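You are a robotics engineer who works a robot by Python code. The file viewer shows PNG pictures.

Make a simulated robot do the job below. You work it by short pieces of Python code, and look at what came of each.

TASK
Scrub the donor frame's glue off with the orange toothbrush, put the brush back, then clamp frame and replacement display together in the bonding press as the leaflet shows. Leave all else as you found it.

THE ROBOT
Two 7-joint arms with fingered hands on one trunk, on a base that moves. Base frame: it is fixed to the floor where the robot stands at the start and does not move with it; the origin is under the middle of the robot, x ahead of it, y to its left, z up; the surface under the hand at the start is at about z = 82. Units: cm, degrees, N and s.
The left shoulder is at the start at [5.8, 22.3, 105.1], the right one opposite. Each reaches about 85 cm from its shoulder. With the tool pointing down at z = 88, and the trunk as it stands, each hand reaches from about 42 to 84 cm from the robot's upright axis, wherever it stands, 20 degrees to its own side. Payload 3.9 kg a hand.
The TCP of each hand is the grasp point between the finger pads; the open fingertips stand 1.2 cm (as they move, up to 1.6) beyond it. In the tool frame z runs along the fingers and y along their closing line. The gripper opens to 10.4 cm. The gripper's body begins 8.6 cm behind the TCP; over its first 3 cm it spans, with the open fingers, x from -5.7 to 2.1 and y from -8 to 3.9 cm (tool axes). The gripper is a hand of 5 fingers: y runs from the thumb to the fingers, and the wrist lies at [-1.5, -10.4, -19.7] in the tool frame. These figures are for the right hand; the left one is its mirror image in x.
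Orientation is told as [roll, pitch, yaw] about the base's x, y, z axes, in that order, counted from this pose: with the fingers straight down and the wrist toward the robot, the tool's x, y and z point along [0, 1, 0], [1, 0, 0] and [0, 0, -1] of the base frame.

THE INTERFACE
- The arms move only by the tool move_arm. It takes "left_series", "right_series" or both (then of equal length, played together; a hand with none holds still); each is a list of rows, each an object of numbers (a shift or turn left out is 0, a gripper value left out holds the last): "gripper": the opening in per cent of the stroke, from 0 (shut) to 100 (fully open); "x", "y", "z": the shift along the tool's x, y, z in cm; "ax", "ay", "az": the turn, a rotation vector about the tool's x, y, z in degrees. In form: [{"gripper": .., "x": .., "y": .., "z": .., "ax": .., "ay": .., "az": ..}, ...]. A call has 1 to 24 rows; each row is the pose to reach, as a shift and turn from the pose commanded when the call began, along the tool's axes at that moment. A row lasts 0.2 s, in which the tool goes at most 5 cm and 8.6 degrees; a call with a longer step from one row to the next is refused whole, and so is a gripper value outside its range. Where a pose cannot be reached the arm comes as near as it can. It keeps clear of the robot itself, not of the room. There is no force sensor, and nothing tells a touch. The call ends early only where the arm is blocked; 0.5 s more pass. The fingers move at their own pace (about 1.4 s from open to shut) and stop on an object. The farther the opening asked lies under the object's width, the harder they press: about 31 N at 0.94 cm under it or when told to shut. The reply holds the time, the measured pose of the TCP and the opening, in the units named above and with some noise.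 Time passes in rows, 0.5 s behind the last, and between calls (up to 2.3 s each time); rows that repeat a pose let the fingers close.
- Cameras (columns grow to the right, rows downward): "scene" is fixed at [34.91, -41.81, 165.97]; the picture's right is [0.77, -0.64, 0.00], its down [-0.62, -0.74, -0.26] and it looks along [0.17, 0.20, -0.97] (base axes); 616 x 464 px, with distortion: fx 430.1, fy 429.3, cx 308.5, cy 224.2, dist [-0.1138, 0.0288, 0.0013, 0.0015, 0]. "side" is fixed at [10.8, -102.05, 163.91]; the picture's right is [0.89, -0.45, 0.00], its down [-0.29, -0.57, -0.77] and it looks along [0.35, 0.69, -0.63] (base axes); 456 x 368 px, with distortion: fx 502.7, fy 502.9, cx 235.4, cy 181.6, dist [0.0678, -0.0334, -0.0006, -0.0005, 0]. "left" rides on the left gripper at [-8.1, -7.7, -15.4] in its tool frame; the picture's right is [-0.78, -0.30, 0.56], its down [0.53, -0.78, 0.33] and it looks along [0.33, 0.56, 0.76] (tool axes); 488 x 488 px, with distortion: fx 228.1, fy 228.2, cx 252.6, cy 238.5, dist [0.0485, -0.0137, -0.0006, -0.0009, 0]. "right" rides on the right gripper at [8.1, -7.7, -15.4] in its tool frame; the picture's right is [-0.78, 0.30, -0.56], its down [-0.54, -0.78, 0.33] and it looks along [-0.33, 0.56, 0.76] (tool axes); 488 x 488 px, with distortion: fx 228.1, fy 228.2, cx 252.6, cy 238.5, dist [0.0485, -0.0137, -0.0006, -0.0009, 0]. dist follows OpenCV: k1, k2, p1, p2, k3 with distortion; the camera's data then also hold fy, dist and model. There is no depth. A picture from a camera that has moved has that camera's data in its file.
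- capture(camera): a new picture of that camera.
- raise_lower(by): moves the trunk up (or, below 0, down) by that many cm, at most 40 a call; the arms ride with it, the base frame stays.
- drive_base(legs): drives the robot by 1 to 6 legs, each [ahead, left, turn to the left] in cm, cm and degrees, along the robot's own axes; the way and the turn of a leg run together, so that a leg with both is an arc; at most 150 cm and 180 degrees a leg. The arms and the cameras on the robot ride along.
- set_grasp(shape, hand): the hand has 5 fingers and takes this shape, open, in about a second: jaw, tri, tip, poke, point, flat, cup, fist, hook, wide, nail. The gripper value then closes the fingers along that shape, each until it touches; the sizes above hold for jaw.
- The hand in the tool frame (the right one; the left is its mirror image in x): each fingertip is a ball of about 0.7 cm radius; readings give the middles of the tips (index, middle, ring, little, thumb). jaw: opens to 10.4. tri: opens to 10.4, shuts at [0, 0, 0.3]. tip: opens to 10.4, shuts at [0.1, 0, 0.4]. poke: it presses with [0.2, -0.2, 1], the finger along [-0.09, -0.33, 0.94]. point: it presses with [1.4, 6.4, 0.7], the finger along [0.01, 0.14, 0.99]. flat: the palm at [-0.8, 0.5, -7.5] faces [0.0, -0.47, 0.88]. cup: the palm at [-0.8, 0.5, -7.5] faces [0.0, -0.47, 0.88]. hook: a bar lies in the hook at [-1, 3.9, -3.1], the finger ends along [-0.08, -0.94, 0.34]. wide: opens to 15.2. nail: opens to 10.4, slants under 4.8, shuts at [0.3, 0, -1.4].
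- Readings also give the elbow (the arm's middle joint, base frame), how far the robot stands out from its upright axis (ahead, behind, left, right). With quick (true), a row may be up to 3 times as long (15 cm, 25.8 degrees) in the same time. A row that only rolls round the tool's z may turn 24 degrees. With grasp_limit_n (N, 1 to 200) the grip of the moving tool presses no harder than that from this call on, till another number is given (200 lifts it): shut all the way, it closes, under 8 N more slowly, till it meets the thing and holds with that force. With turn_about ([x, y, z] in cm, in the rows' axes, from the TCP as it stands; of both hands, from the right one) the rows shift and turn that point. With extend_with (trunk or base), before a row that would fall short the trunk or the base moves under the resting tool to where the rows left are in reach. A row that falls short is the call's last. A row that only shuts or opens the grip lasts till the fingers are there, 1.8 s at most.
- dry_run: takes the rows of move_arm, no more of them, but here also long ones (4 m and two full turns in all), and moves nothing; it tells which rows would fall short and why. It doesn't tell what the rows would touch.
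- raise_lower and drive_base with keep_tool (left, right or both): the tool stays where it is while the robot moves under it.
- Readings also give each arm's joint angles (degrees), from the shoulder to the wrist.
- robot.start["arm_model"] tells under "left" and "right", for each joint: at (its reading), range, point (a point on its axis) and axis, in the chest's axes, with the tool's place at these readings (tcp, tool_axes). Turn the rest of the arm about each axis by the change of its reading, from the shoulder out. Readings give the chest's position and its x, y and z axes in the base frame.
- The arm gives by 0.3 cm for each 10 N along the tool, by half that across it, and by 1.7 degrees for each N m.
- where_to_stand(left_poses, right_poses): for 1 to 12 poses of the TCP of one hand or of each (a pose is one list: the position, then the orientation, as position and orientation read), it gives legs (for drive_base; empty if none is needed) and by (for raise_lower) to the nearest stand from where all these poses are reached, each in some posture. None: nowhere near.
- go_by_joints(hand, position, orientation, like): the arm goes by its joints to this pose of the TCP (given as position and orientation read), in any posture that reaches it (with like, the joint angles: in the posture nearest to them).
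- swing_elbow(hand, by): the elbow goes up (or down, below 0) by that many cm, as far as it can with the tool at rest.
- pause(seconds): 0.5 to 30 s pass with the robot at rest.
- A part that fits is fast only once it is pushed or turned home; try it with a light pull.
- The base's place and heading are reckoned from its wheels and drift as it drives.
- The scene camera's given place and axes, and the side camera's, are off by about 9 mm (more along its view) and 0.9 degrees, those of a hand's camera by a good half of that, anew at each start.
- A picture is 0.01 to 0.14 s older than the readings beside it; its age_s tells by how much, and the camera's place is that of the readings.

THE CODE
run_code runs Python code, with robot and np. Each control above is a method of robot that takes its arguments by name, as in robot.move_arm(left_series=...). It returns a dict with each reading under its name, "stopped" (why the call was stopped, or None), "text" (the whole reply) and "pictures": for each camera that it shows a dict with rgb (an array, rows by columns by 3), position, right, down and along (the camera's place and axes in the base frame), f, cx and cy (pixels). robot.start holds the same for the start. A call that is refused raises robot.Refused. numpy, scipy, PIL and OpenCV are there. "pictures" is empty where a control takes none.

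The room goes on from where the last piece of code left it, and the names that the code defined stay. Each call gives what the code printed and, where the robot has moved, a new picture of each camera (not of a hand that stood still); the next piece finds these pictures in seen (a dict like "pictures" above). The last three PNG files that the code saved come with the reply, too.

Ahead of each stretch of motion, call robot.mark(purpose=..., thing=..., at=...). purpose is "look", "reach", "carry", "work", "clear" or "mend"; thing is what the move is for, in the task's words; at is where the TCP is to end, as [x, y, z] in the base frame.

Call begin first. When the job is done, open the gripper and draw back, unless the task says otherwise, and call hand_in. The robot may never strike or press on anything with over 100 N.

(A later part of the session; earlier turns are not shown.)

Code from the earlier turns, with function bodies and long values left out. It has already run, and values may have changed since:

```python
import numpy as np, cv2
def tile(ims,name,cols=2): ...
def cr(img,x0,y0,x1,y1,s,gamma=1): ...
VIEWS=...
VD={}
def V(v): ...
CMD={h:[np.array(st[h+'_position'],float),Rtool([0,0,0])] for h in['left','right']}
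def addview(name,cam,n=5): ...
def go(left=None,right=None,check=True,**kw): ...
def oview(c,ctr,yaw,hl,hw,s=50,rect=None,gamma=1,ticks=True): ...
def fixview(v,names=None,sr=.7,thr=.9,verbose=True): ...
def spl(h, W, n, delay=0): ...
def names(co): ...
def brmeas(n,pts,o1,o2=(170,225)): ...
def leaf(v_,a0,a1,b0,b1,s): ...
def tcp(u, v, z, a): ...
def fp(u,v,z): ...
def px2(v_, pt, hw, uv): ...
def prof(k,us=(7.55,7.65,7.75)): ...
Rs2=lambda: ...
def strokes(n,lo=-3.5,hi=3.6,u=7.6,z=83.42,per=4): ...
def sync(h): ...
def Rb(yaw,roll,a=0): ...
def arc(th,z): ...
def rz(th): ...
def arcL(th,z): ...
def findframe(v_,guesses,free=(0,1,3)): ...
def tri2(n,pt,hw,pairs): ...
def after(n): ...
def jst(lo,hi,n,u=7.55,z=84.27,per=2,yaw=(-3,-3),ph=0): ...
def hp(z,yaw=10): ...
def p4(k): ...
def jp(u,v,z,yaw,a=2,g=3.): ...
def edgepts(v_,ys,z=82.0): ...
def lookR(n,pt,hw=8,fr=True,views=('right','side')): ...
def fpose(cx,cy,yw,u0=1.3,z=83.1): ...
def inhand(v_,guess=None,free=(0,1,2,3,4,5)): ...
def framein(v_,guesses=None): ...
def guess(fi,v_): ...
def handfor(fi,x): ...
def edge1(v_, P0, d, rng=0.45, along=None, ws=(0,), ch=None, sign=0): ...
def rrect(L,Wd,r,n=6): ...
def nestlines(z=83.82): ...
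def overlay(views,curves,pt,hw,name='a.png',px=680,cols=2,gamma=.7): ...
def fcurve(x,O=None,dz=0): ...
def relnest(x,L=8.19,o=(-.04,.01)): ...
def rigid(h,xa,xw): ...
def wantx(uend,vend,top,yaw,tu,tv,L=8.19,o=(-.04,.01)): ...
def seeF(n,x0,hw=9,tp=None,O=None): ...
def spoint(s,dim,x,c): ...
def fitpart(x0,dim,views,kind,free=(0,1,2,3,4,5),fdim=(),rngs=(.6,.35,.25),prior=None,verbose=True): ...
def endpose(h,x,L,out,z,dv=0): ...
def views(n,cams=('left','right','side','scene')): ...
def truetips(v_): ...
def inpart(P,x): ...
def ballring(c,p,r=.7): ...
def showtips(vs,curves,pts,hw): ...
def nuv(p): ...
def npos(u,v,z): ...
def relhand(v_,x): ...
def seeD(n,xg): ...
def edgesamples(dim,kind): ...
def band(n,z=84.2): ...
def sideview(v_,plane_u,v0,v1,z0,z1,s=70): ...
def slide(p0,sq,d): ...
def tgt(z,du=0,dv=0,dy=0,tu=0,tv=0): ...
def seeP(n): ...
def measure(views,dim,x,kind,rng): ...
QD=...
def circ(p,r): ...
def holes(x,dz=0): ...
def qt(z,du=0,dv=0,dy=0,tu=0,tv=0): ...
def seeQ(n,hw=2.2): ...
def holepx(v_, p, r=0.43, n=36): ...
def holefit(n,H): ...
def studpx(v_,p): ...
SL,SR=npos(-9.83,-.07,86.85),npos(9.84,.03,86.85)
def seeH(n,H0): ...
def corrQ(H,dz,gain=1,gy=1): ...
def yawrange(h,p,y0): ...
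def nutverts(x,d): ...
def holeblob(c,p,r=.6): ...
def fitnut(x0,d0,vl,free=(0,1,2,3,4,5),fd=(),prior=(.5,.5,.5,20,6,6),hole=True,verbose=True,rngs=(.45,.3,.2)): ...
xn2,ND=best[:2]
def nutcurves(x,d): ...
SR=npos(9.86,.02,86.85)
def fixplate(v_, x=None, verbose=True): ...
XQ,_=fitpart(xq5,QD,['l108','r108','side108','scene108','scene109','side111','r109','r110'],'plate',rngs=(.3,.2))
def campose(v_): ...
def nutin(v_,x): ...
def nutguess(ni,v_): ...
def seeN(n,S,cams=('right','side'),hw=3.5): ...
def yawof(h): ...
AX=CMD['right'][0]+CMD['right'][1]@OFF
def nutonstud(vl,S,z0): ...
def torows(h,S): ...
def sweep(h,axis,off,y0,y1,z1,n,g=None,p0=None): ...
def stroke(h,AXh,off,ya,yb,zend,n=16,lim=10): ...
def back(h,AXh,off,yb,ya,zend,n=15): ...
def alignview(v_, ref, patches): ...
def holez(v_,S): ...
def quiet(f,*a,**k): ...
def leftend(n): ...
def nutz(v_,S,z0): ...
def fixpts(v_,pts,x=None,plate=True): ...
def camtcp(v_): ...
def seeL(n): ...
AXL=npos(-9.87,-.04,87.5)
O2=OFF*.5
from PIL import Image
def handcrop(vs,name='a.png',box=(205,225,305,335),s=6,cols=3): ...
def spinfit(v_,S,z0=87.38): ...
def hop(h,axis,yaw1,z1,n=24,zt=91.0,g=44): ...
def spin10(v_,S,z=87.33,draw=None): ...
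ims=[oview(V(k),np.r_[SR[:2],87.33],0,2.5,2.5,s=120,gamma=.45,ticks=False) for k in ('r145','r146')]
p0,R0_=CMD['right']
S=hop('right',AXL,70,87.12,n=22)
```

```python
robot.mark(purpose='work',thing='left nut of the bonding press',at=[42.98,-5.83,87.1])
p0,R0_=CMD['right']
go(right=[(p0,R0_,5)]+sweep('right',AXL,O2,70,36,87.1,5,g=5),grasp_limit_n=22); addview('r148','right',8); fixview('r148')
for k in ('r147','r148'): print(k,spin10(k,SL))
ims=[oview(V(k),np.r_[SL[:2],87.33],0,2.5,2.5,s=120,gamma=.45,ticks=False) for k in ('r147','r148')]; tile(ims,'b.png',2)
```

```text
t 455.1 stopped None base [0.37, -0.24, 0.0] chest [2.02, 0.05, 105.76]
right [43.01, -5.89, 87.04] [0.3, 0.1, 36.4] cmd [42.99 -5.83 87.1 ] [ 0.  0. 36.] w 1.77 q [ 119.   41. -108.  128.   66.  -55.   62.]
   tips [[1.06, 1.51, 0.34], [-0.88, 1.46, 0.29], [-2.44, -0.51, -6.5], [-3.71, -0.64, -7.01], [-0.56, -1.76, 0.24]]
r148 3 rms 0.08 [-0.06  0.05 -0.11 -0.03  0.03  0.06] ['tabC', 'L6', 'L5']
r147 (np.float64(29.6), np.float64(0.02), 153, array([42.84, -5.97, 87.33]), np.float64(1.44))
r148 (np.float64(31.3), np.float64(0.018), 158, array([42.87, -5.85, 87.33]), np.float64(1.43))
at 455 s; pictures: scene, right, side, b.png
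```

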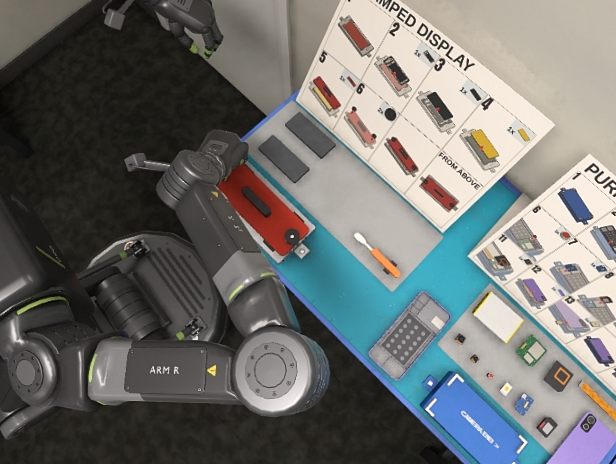

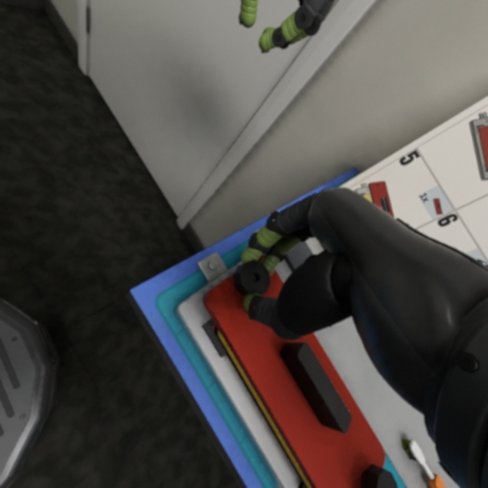

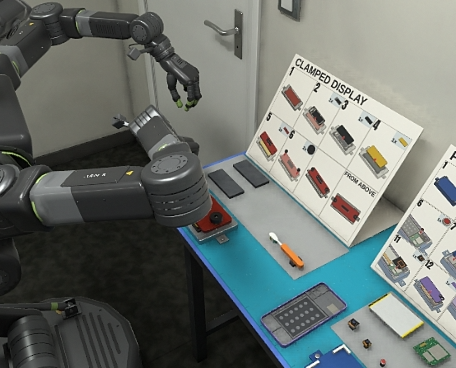

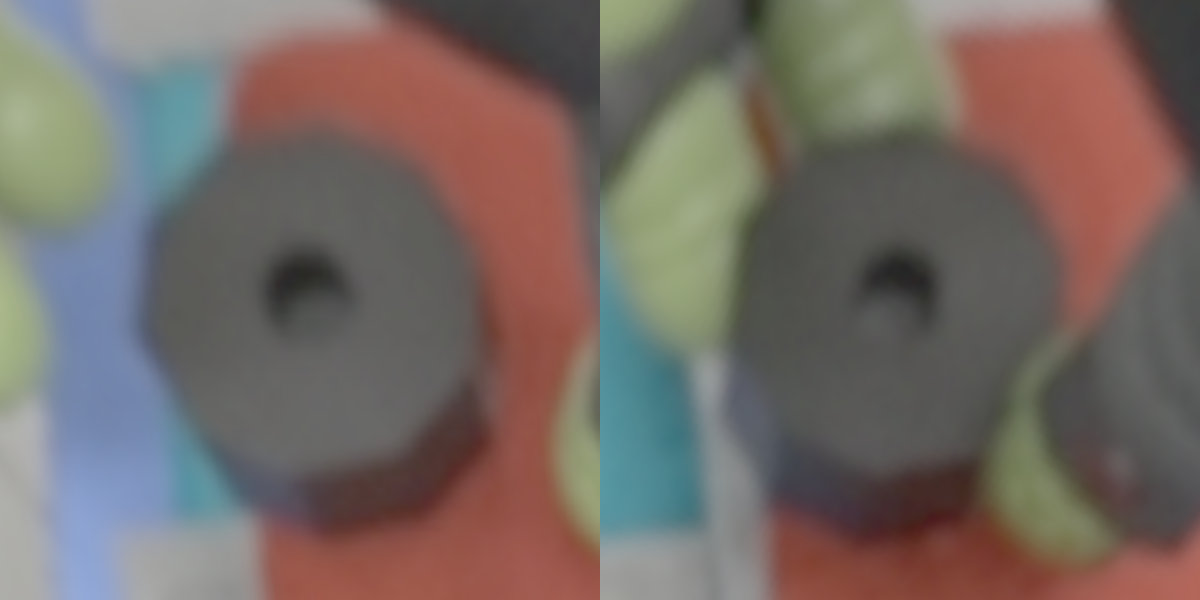

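```python
robot.mark(purpose='work',thing='left nut of the bonding press (light pull)',at=[42.99,-5.83,87.5])
p0,R0_=CMD['right']
go(right=[(p0+[0,0,.2],R0_,5),(p0+[0,0,.4],R0_,5)]); addview('r149','right',8); fixview('r149')
handcrop(['r148','r149'],box=(170,230,330,390),s=4,cols=2)
```

```text
t 455.8 stopped None base [0.37, -0.24, 0.1] chest [2.0, 0.13, 105.75]
right [43.1, -5.78, 87.12] [0.1, 0.1, 36.4] cmd [42.99 -5.83 87.5 ] [ 0.  0. 36.] w 1.69 q [ 120.   41. -108.  128.   66.  -55.   61.]
   tips [[1.04, 1.67, 0.36], [-0.97, 1.38, 0.26], [-2.47, -0.38, -6.53], [-3.71, -0.64, -7.01], [-0.38, -1.95, 0.22]]
r149 3 rms 0.11 [ 0.04  0.01 -0.03 -0.04 -0.01 -0.  ] ['tabC', 'L6', 'L5']
at 456 s; pictures: scene, side, a.png
```

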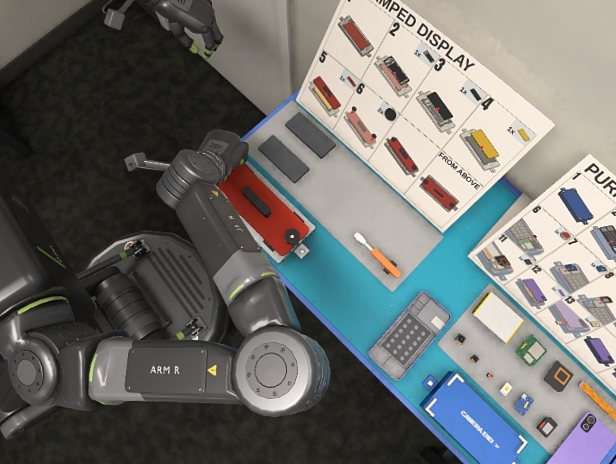

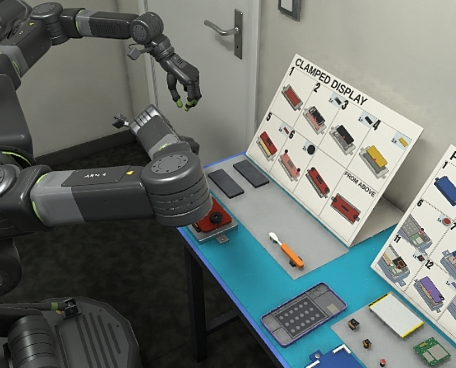

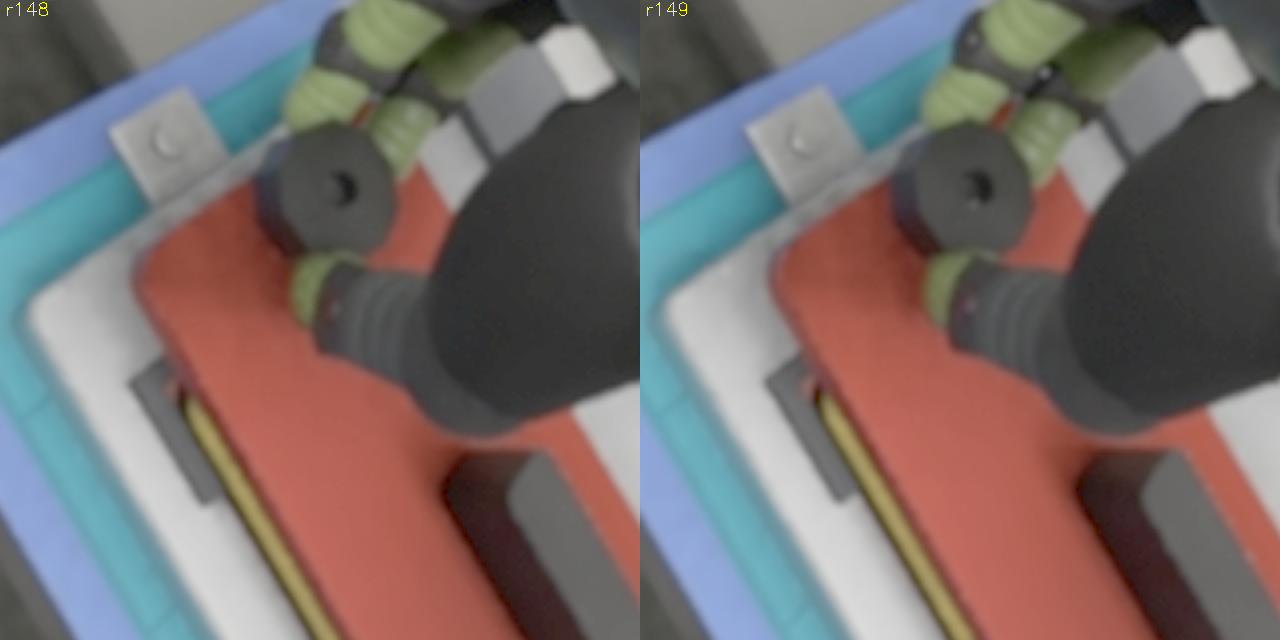

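```python
print({k:robot.start[k] for k in ('left_position','left_orientation','right_position','right_orientation')})
Image.fromarray(robot.start['pictures']['scene']['rgb']).resize((1232,928),Image.LANCZOS).save('a.png')
```

```text
{'left_position': [50.12, -5.39, 103.38], 'left_orientation': [0.0, 0.0, 0.1], 'right_position': [36.05, -33.99, 97.3], 'right_orientation': [0.1, 0.0, 0.0]}
at 456 s; pictures: a.png
```

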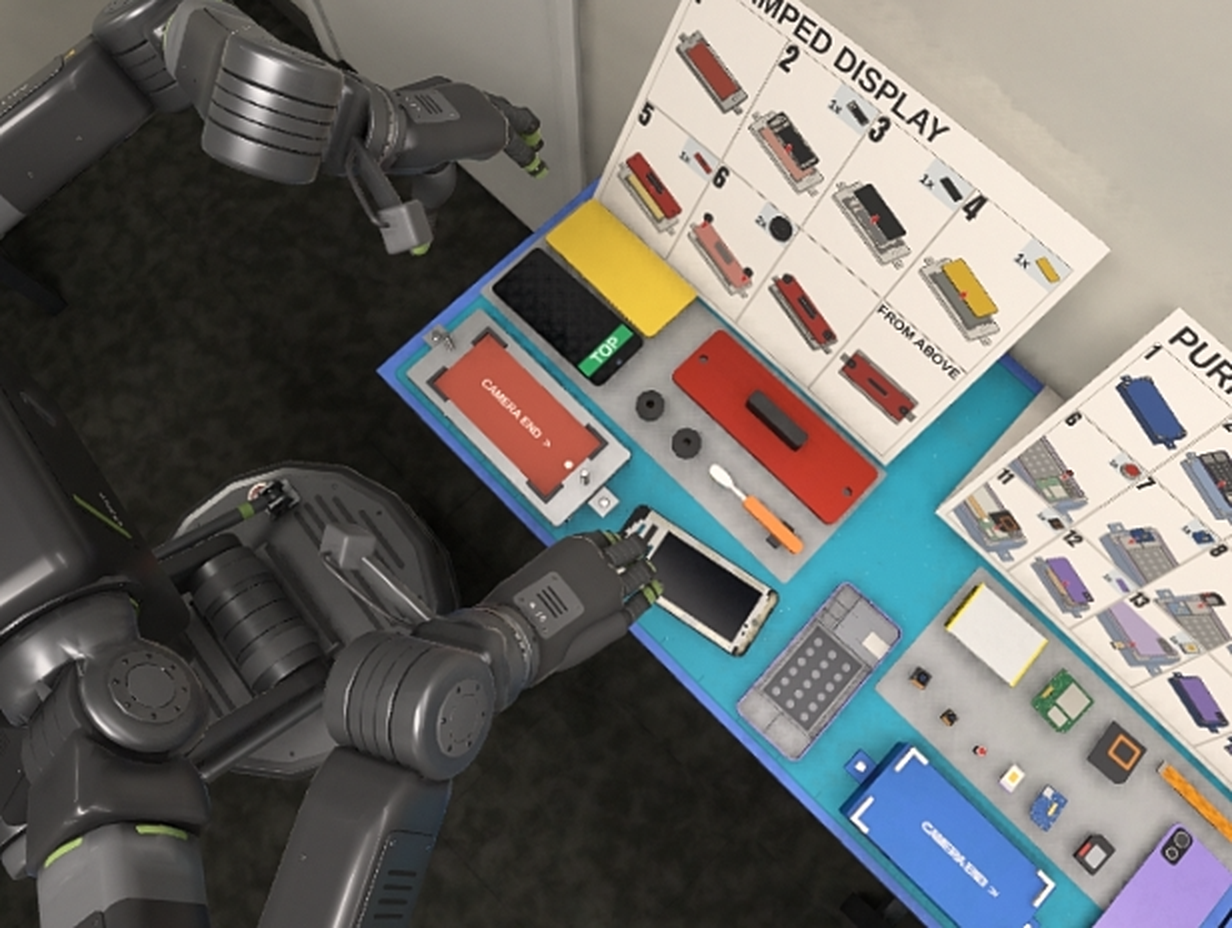

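```python
robot.mark(purpose='clear',thing='bonding press',at=[36,-33,98])
p0,R0_=CMD['right']
quiet(go,right=[(p0,R0_,46)],grasp_limit_n=200)
SRr=spl('right',[(p0+[0,0,4],None,46),([41.5,-11,96],None,65),([36,-33,98],[0,0,30],100)],16)
SLl=spl('left',[([48,18,97],[0,0,-35],100)],16)
go(left=SLl,right=SRr)
views(150)
Image.fromarray(VIEWS['r150']['c']['rgb'].astype(np.uint8)).resize((976,976),Image.LANCZOS).save('a.png')
overlay(['scene150','side150','r150','l150'],[],npos(0,0,85.4),14,name='b.png',px=640)
Image.fromarray(VIEWS['scene150']['c']['rgb'].astype(np.uint8)).resize((1232,928),Image.LANCZOS).save('c.png')
```

```text
t 461.3 stopped None base [0.37, -0.24, 0.1] chest [1.84, -0.13, 105.92]
left [47.84, 18.01, 97.36] [0.0, 0.0, -34.9] cmd [48. 18. 97.] [  0.   0. -35.] w 10.29 q [117.  60. -89. 117.  90. -67.  26.]
   tips [[-0.92, 5.73, 0.35], [0.81, 5.98, 0.39], [2.49, -0.66, -5.44], [3.81, -0.82, -6.12], [0.04, -5.87, 0.18]]
right [36.02, -33.08, 98.07] [0.2, 0.0, 29.9] cmd [ 36. -33.  98.] [ 0.  0. 30.] w 9.77 q [136.  94. -97. 129. 102. -78.   8.]
   tips [[0.79, 5.32, 0.36], [-0.82, 5.88, 0.37], [-2.48, -0.72, -5.44], [-3.6, -0.84, -6.07], [-0.07, -6.04, 0.09]]
l150 5 rms 0.25 [-0.07  0.14  0.13  0.05  0.02 -0.01] ['trayNL', 'L6', 'Lp3', 'L5', 'Lp7']
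r150 18 rms 0.59 [ 0.01  0.06 -0.1   0.06  0.04 -0.04] ['tabC', 'tabR', 'L6', 'L2x', 'L3', 'L4', 'Lp2', 'Lp3', 'L2', 'L5', 'Lp4', 'Lp5', 'L1x', 'Lp6', 'Lp7', 'pp1', 'pp3', 'pp4']
at 474 s; pictures: scene, right, left, side, a.png, b.png, c.png
```

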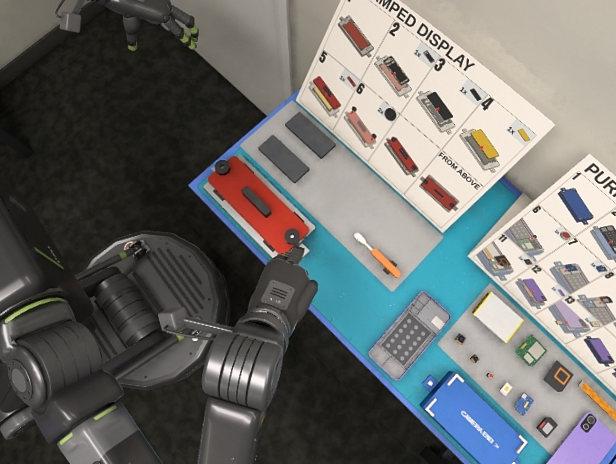

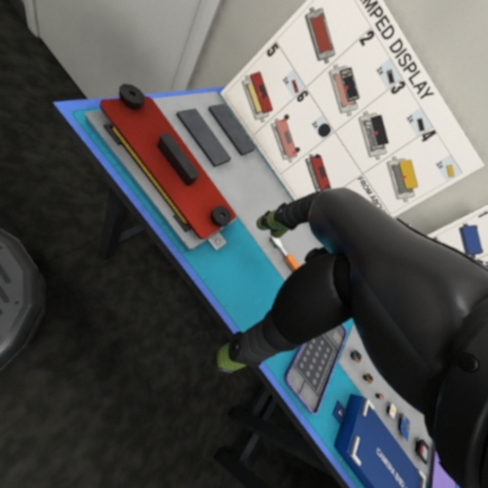

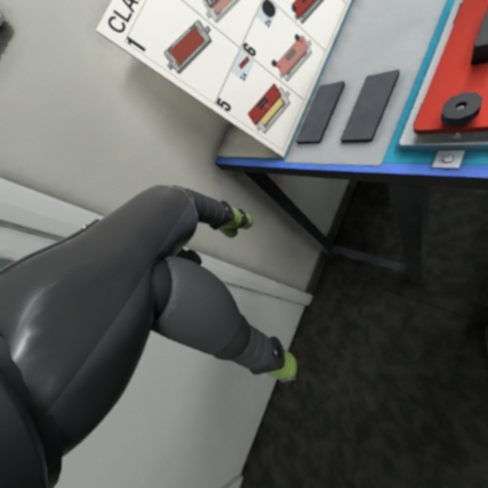

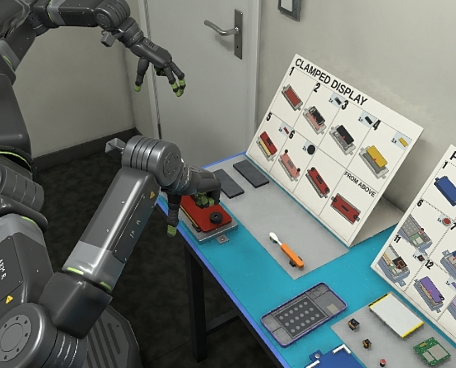

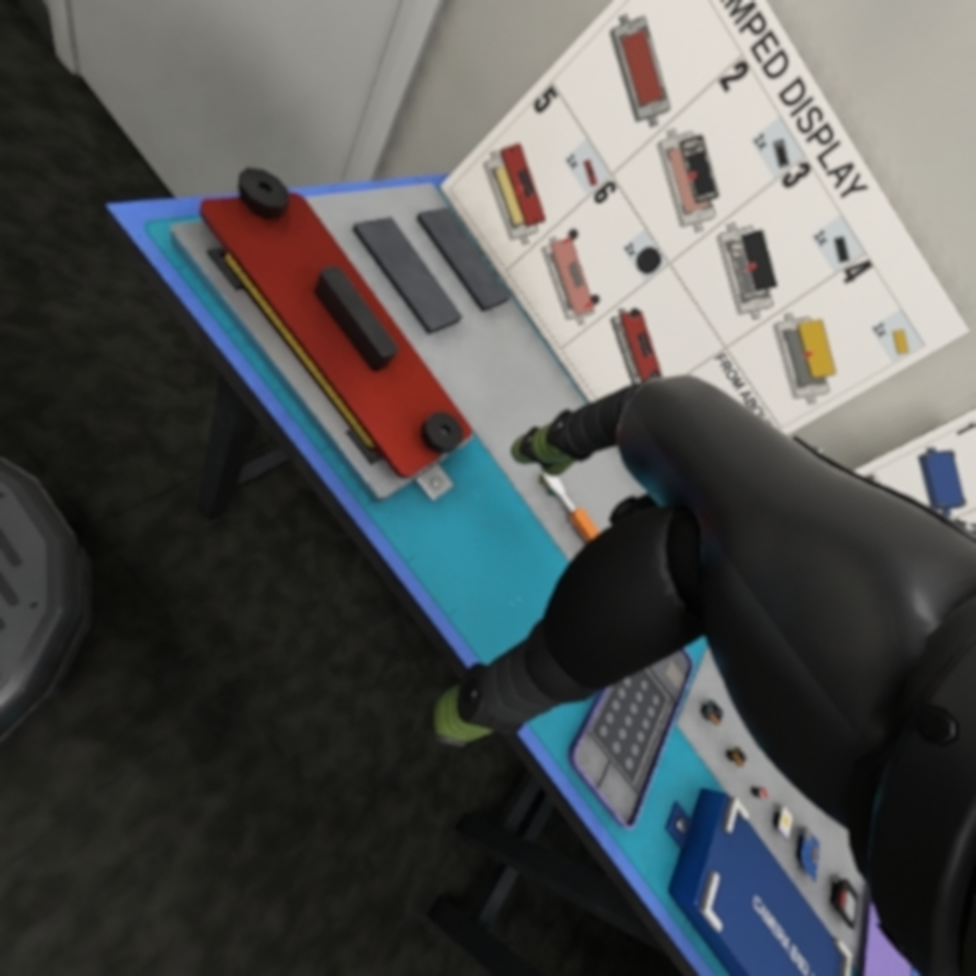

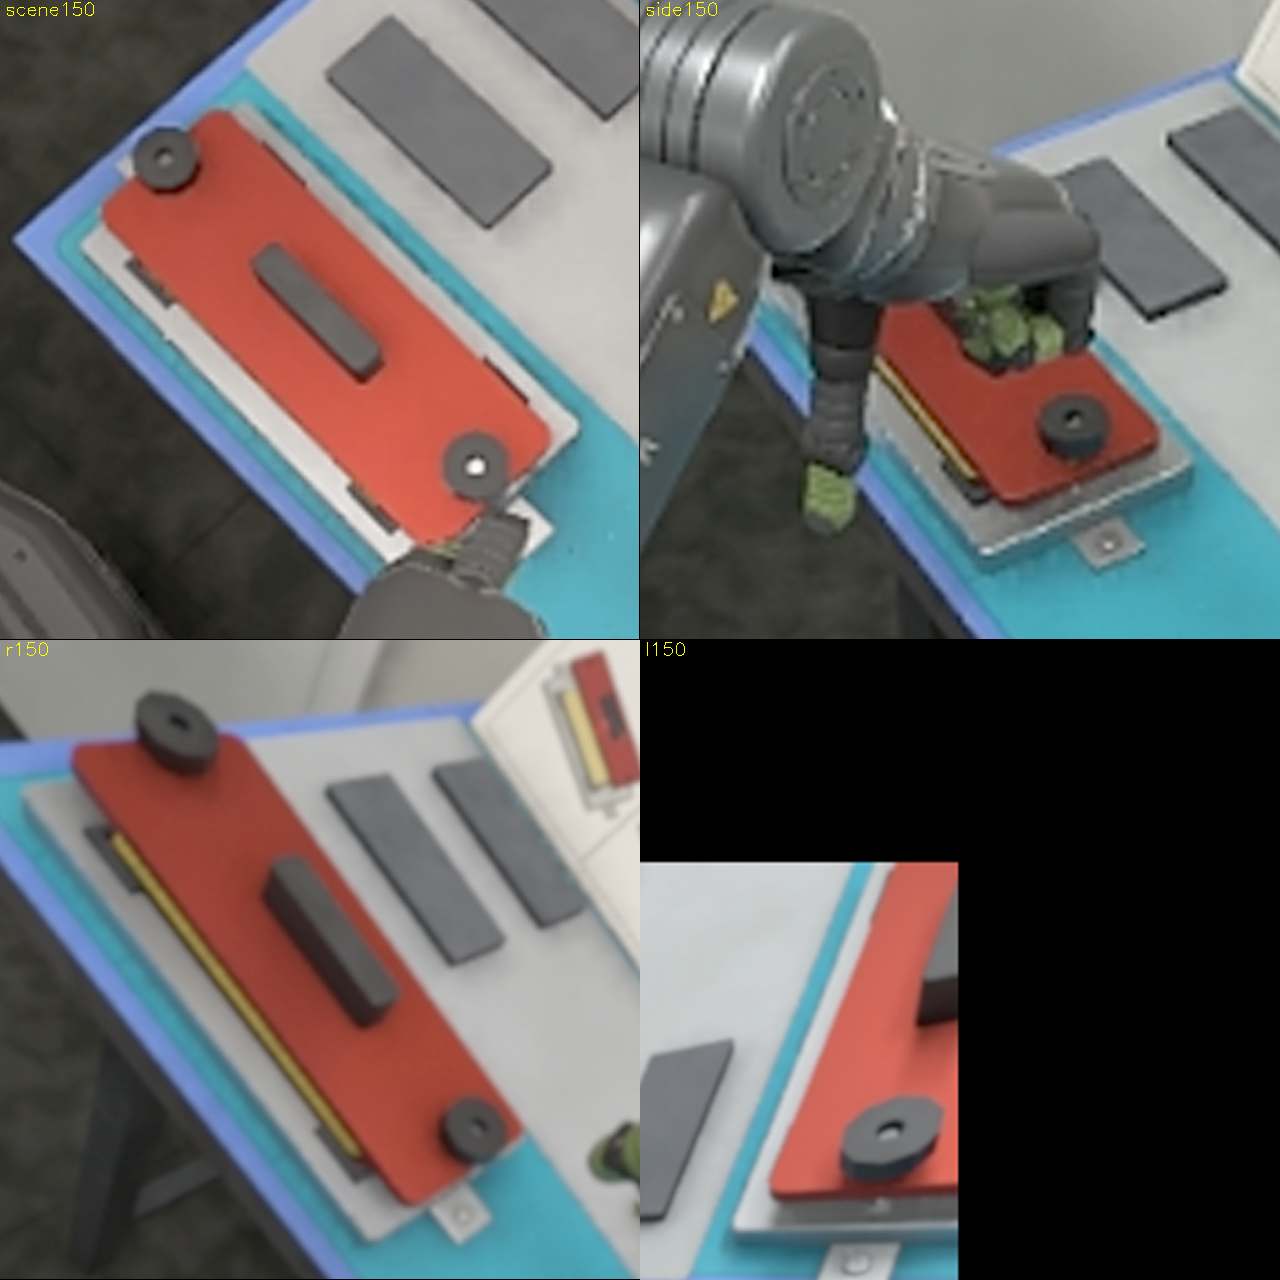

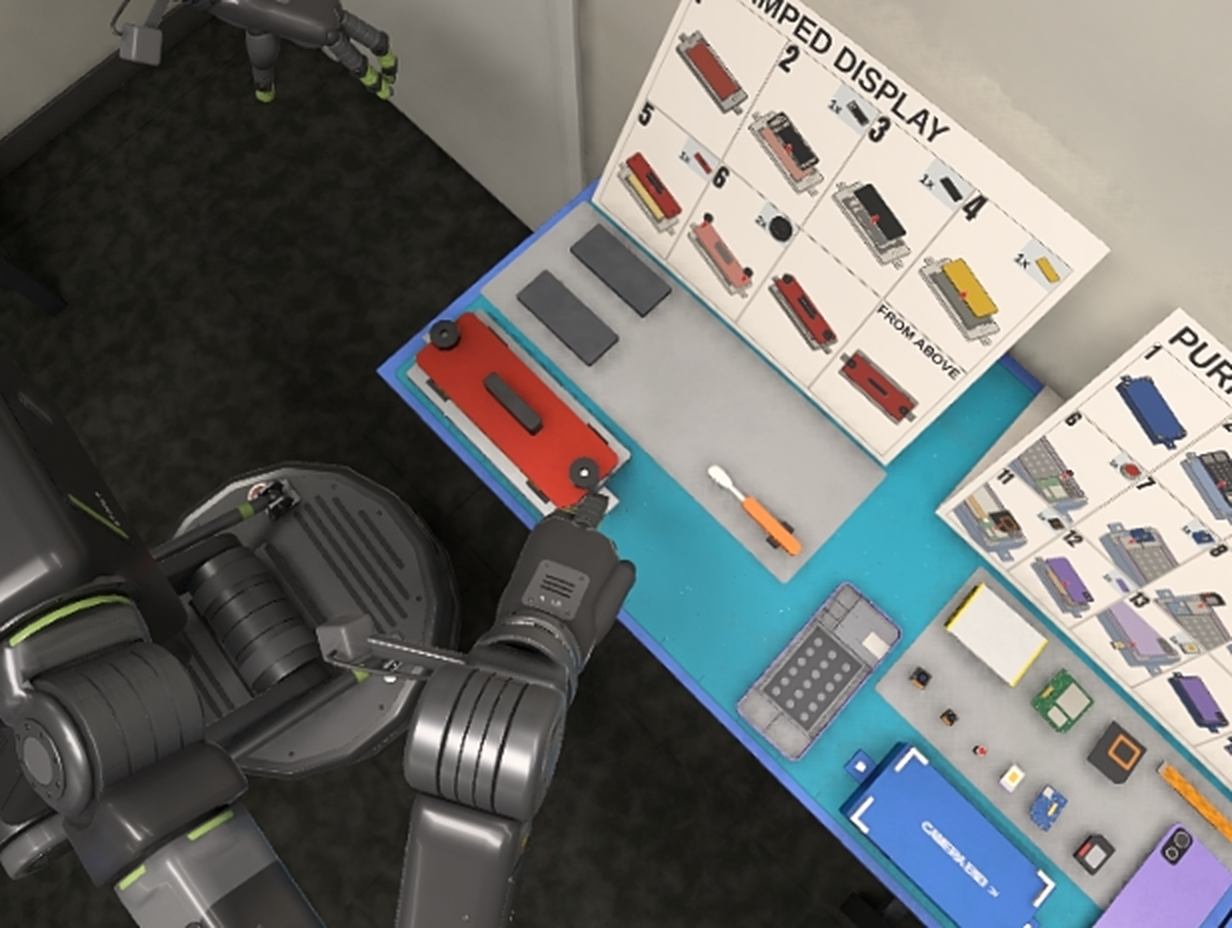

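```python
views(151)
x,_=fitpart(XQ,QD,['r151','l151','scene151','side151'],'plate'); print('before',XQ.round(2),'uv',nuv(x[:3]).round(2))
for S,vl in ((SL,['r151','l151','scene151']),(SR,['r151','side151','scene151'])):
    b=min((fitnut([*S[:2],87.33,s,0,0],ND*[.97,1],vl,free=(0,1,2,3),verbose=False,hole=False,prior=(.1,.1,.5,30,4,4),rngs=(.3,.2,.15)) for s in (0,12,24)),key=lambda o:o[2]); print(b[0].round(2),round(b[2],2))
a=robot.start['pictures']['scene']['rgb'].astype(float); b=VIEWS['scene151']['c']['rgb'].astype(float)
a2=robot.start['pictures']['side']['rgb'].astype(float); b2=VIEWS['side151']['c']['rgb'].astype(float)
D=lambda a,b:np.clip(128+1.5*(b*a.mean()/b.mean()-a),0,255).astype(np.uint8)
tile([D(a,b),D(a2,b2)],'a.png',2)
overlay(['r151'],[],npos(0,-2,85),12,name='b.png',px=1100,cols=1,gamma=.6)
```

```text
l151 5 rms 0.28 [-0.05  0.11  0.11  0.09  0.05 -0.01] ['trayNL', 'L6', 'Lp3', 'L5', 'Lp7']
r151 18 rms 0.58 [ 0.01  0.06 -0.1   0.06  0.03 -0.04] ['tabC', 'tabR', 'L6', 'L2x', 'L3', 'L4', 'Lp2', 'Lp3', 'L2', 'L5', 'Lp4', 'Lp5', 'L1x', 'Lp6', 'Lp7', 'pp1', 'pp3', 'pp4']
fit [ 43.84 -15.77  85.48   5.04  -0.81  -0.24] [22.1   7.61  0.63] {'r151': (28, 31), 'l151': (12, 14), 'scene151': (21, 28), 'side151': (16, 16)}
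before [ 43.83 -15.58  85.43   5.82  -0.31   0.13] uv [ 0.1  -0.02 85.48]
[42.93 -5.88 87.33 -3.9   0.    0.  ] 0.66
[ 44.78 -25.47  87.35  15.15   0.     0.  ] 0.42
at 488 s; pictures: a.png, b.png
```

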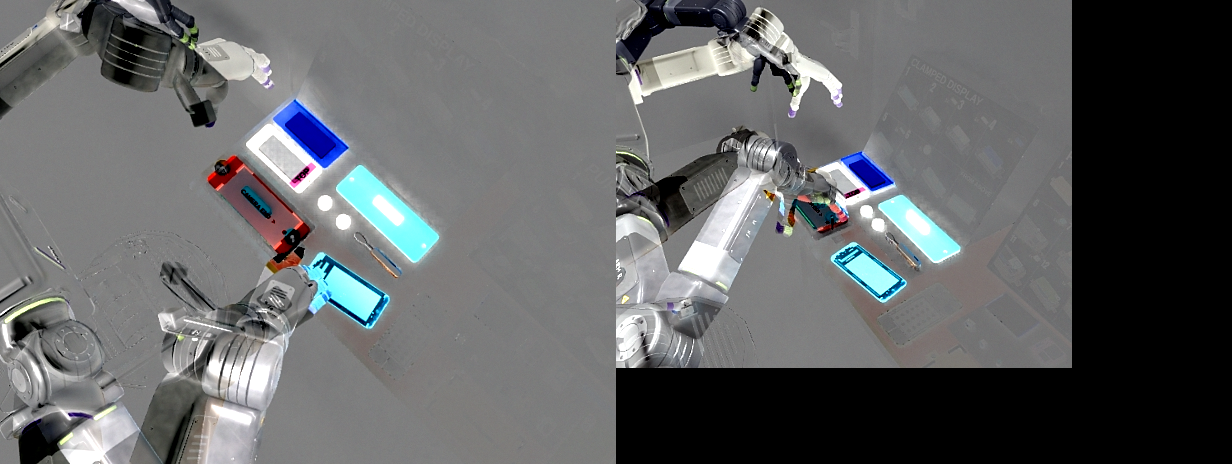

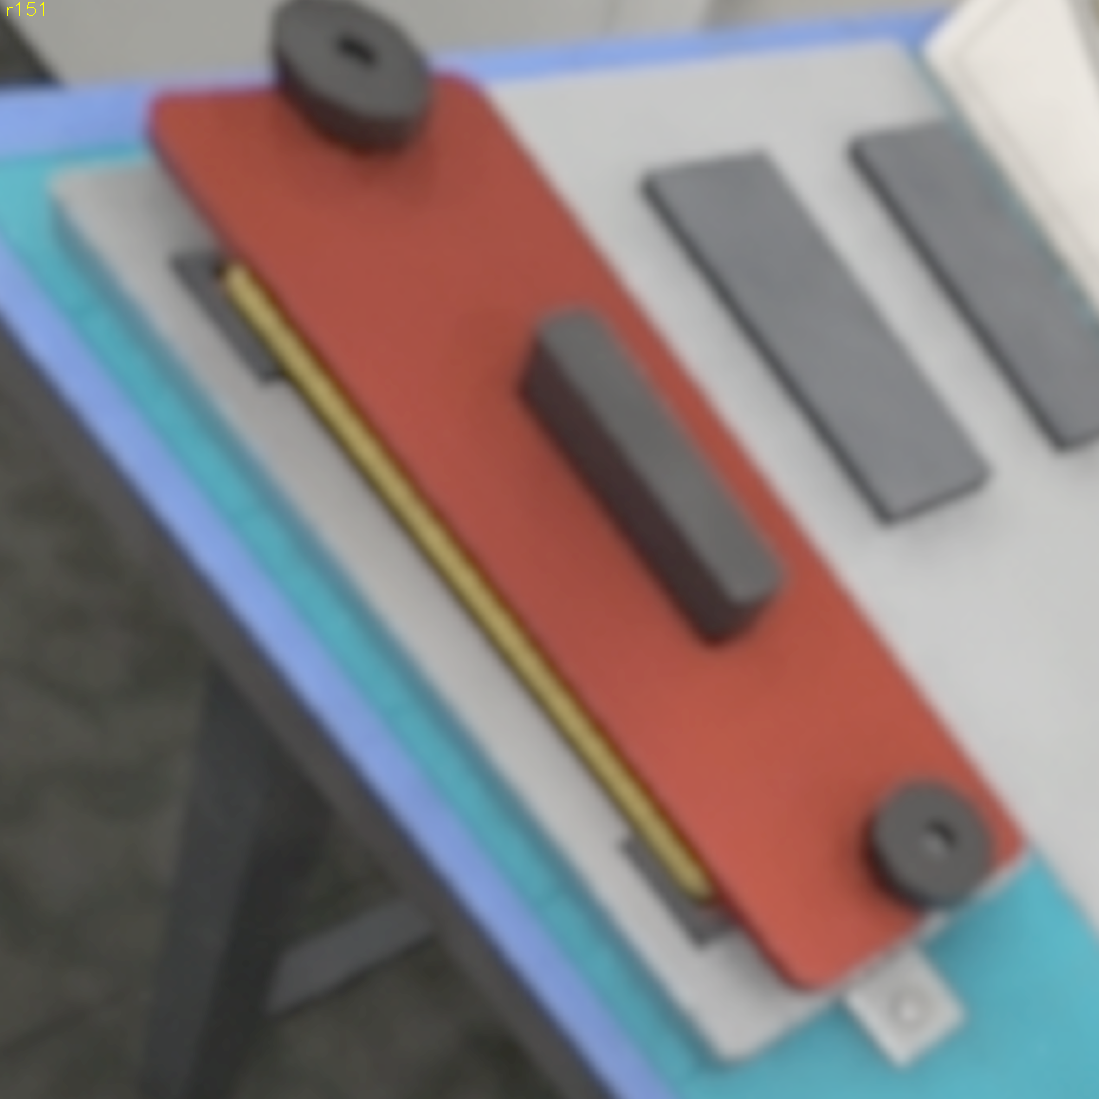

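```python
addview('r152','right',6); addview('l152','left',6); VD['r152']=VD['r151']; VD['l152']=VD['l151']
for k in ('r150','r151','r152'): print(k,spin10(k,SR),spin10(k,SL))
for k in ('l150','l151','l152'): print(k,spin10(k,SL))
ims=[oview(V(k),np.r_[SR[:2],87.33],0,2.5,2.5,s=80,gamma=.5,ticks=False) for k in ('r150','r151','r152')]+[oview(V(k),np.r_[SL[:2],87.33],0,2.5,2.5,s=80,gamma=.5,ticks=False) for k in ('l150','l151','l152')]
tile(ims,'a.png',3)
D=lambda a,b:cv2.resize(np.clip(128+4*(VIEWS[b]['c']['rgb'].astype(float)-VIEWS[a]['c']['rgb'].astype(float)),0,255).astype(np.uint8),None,fx=1.4,fy=1.4)
tile([D('r150','r152'),D('l150','l152'),D('scene150','scene151'),D('side150','side151')],'b.png',2)
```

```text
r150 (np.float64(11.8), np.float64(0.012), 160, array([ 44.73, -25.51,  87.33]), np.float64(1.44)) (np.float64(30.5), np.float64(0.019), 164, array([42.88, -5.97, 87.33]), np.float64(1.45))
r151 (np.float64(11.6), np.float64(0.015), 157, array([ 44.72, -25.52,  87.33]), np.float64(1.44)) (np.float64(30.9), np.float64(0.014), 161, array([42.88, -5.98, 87.33]), np.float64(1.45))
r152 (np.float64(12.9), np.float64(0.022), 158, array([ 44.73, -25.51,  87.33]), np.float64(1.43)) (np.float64(31.3), np.float64(0.013), 158, array([42.88, -5.98, 87.33]), np.float64(1.45))
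l150 (np.float64(29.9), np.float64(0.023), 167, array([42.89, -5.78, 87.33]), np.float64(1.45))
l151 (np.float64(29.9), np.float64(0.022), 168, array([42.9 , -5.79, 87.33]), np.float64(1.45))
l152 (np.float64(30.3), np.float64(0.024), 167, array([42.9 , -5.79, 87.33]), np.float64(1.45))
at 495 s; pictures: a.png, b.png
```

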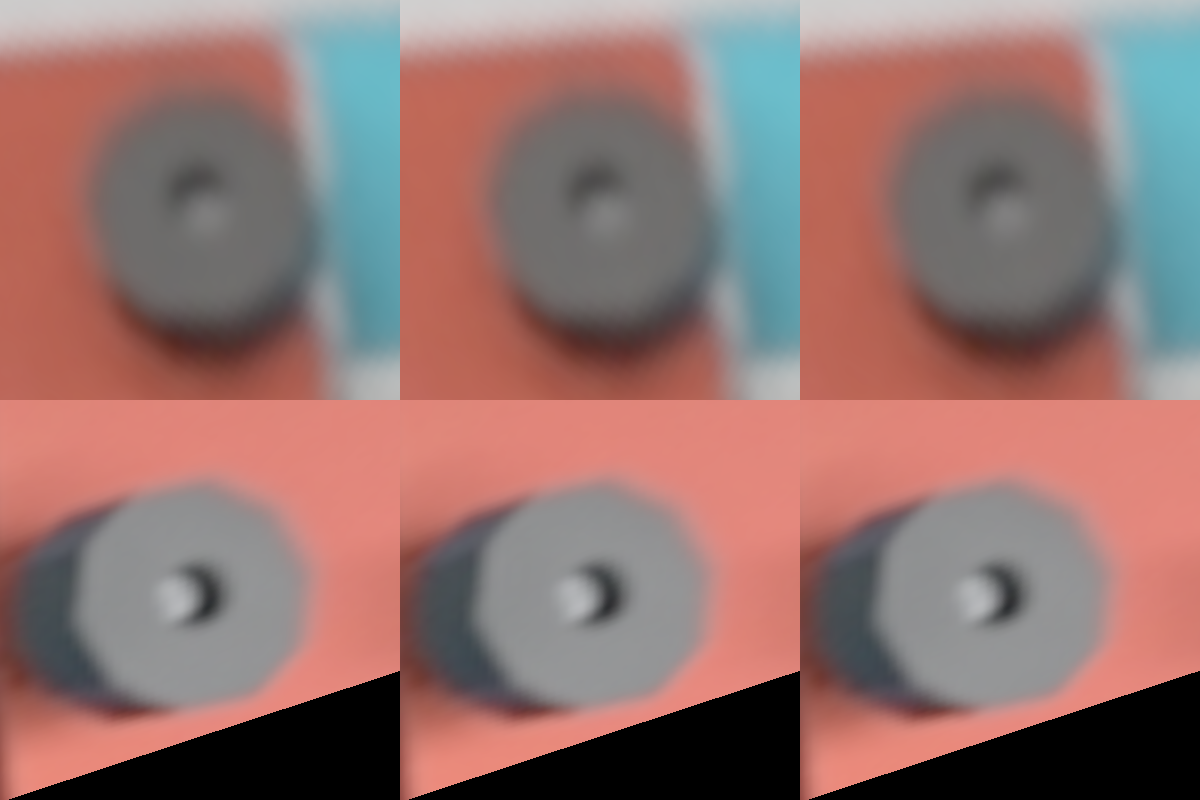

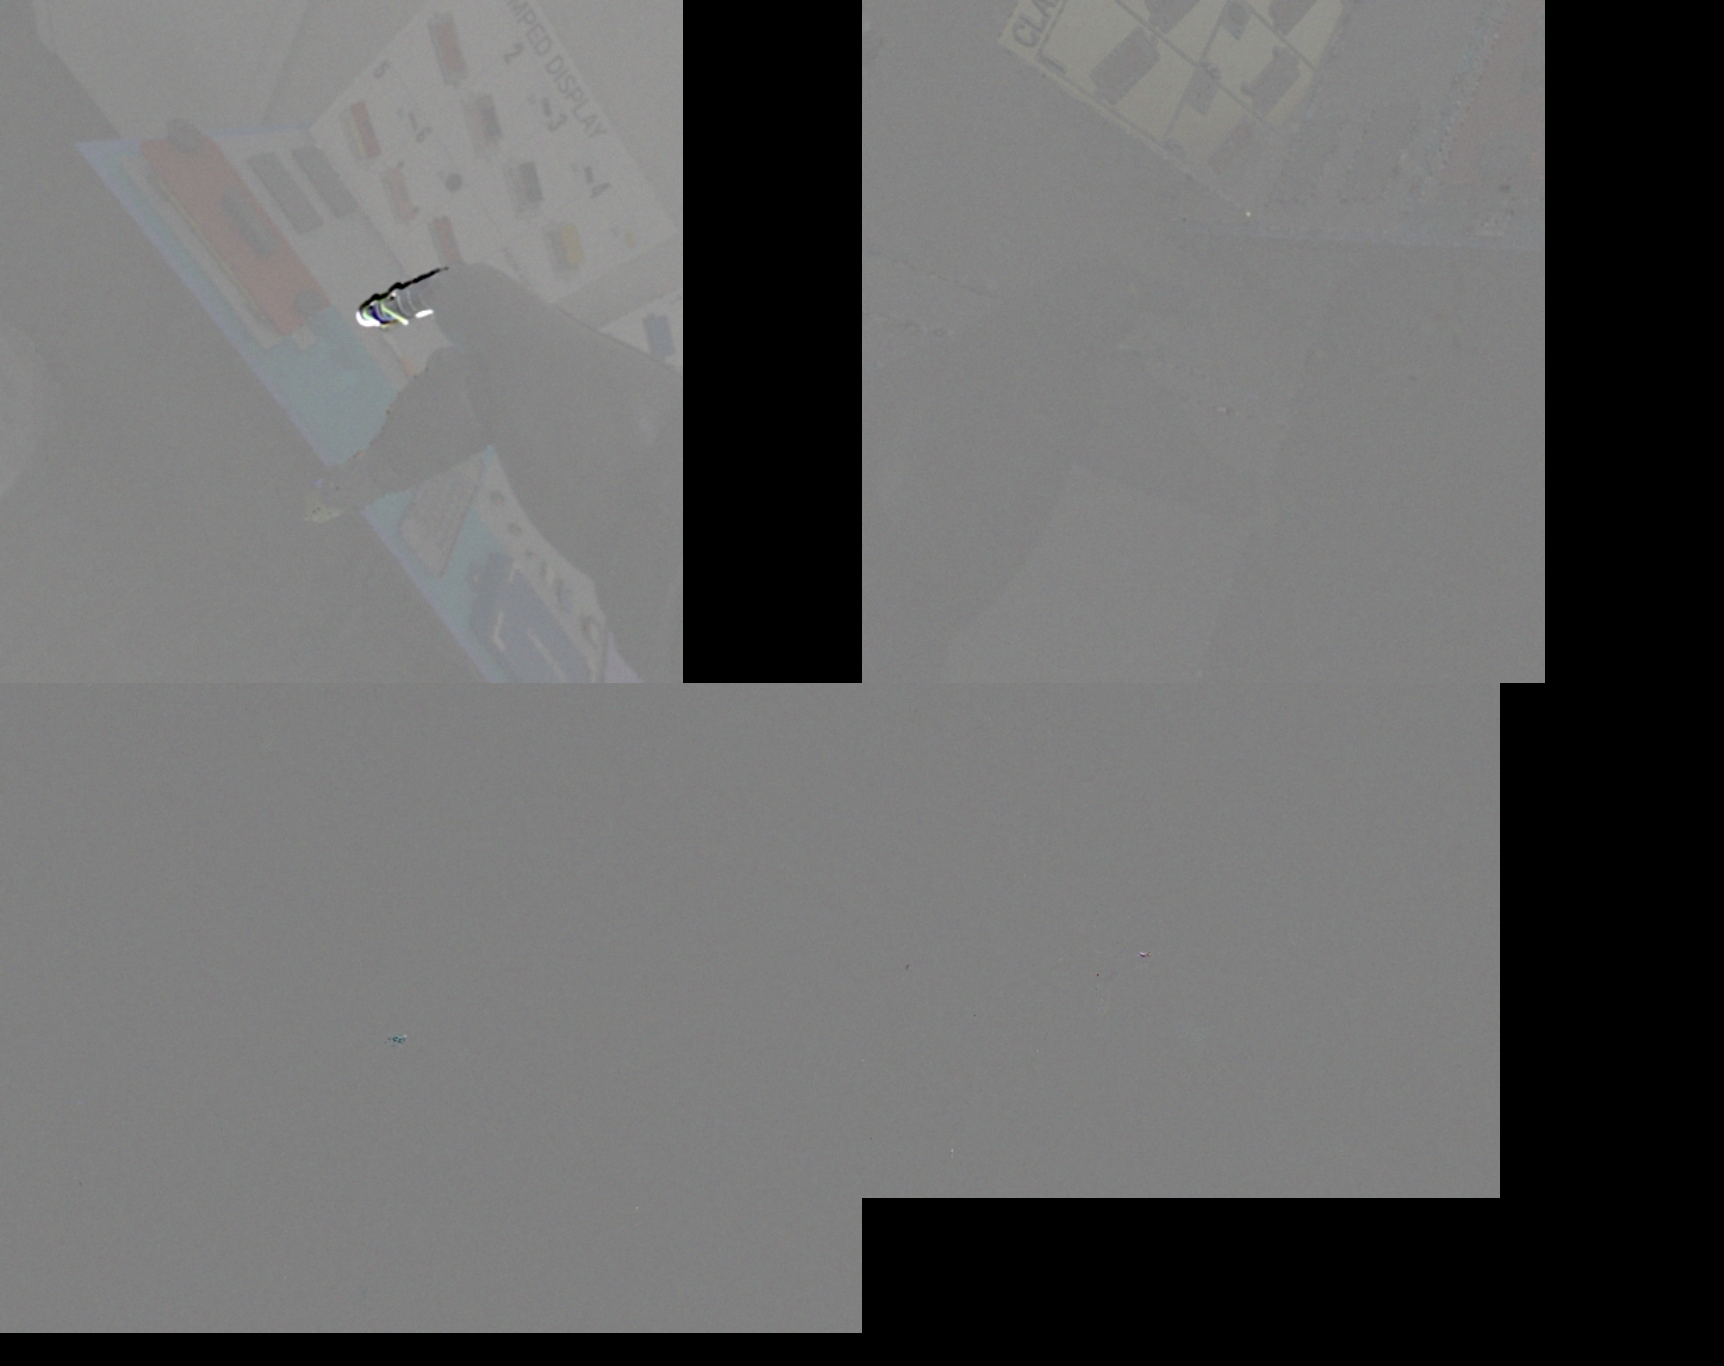

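Request:
hand_in()

```text
Handed in.
```

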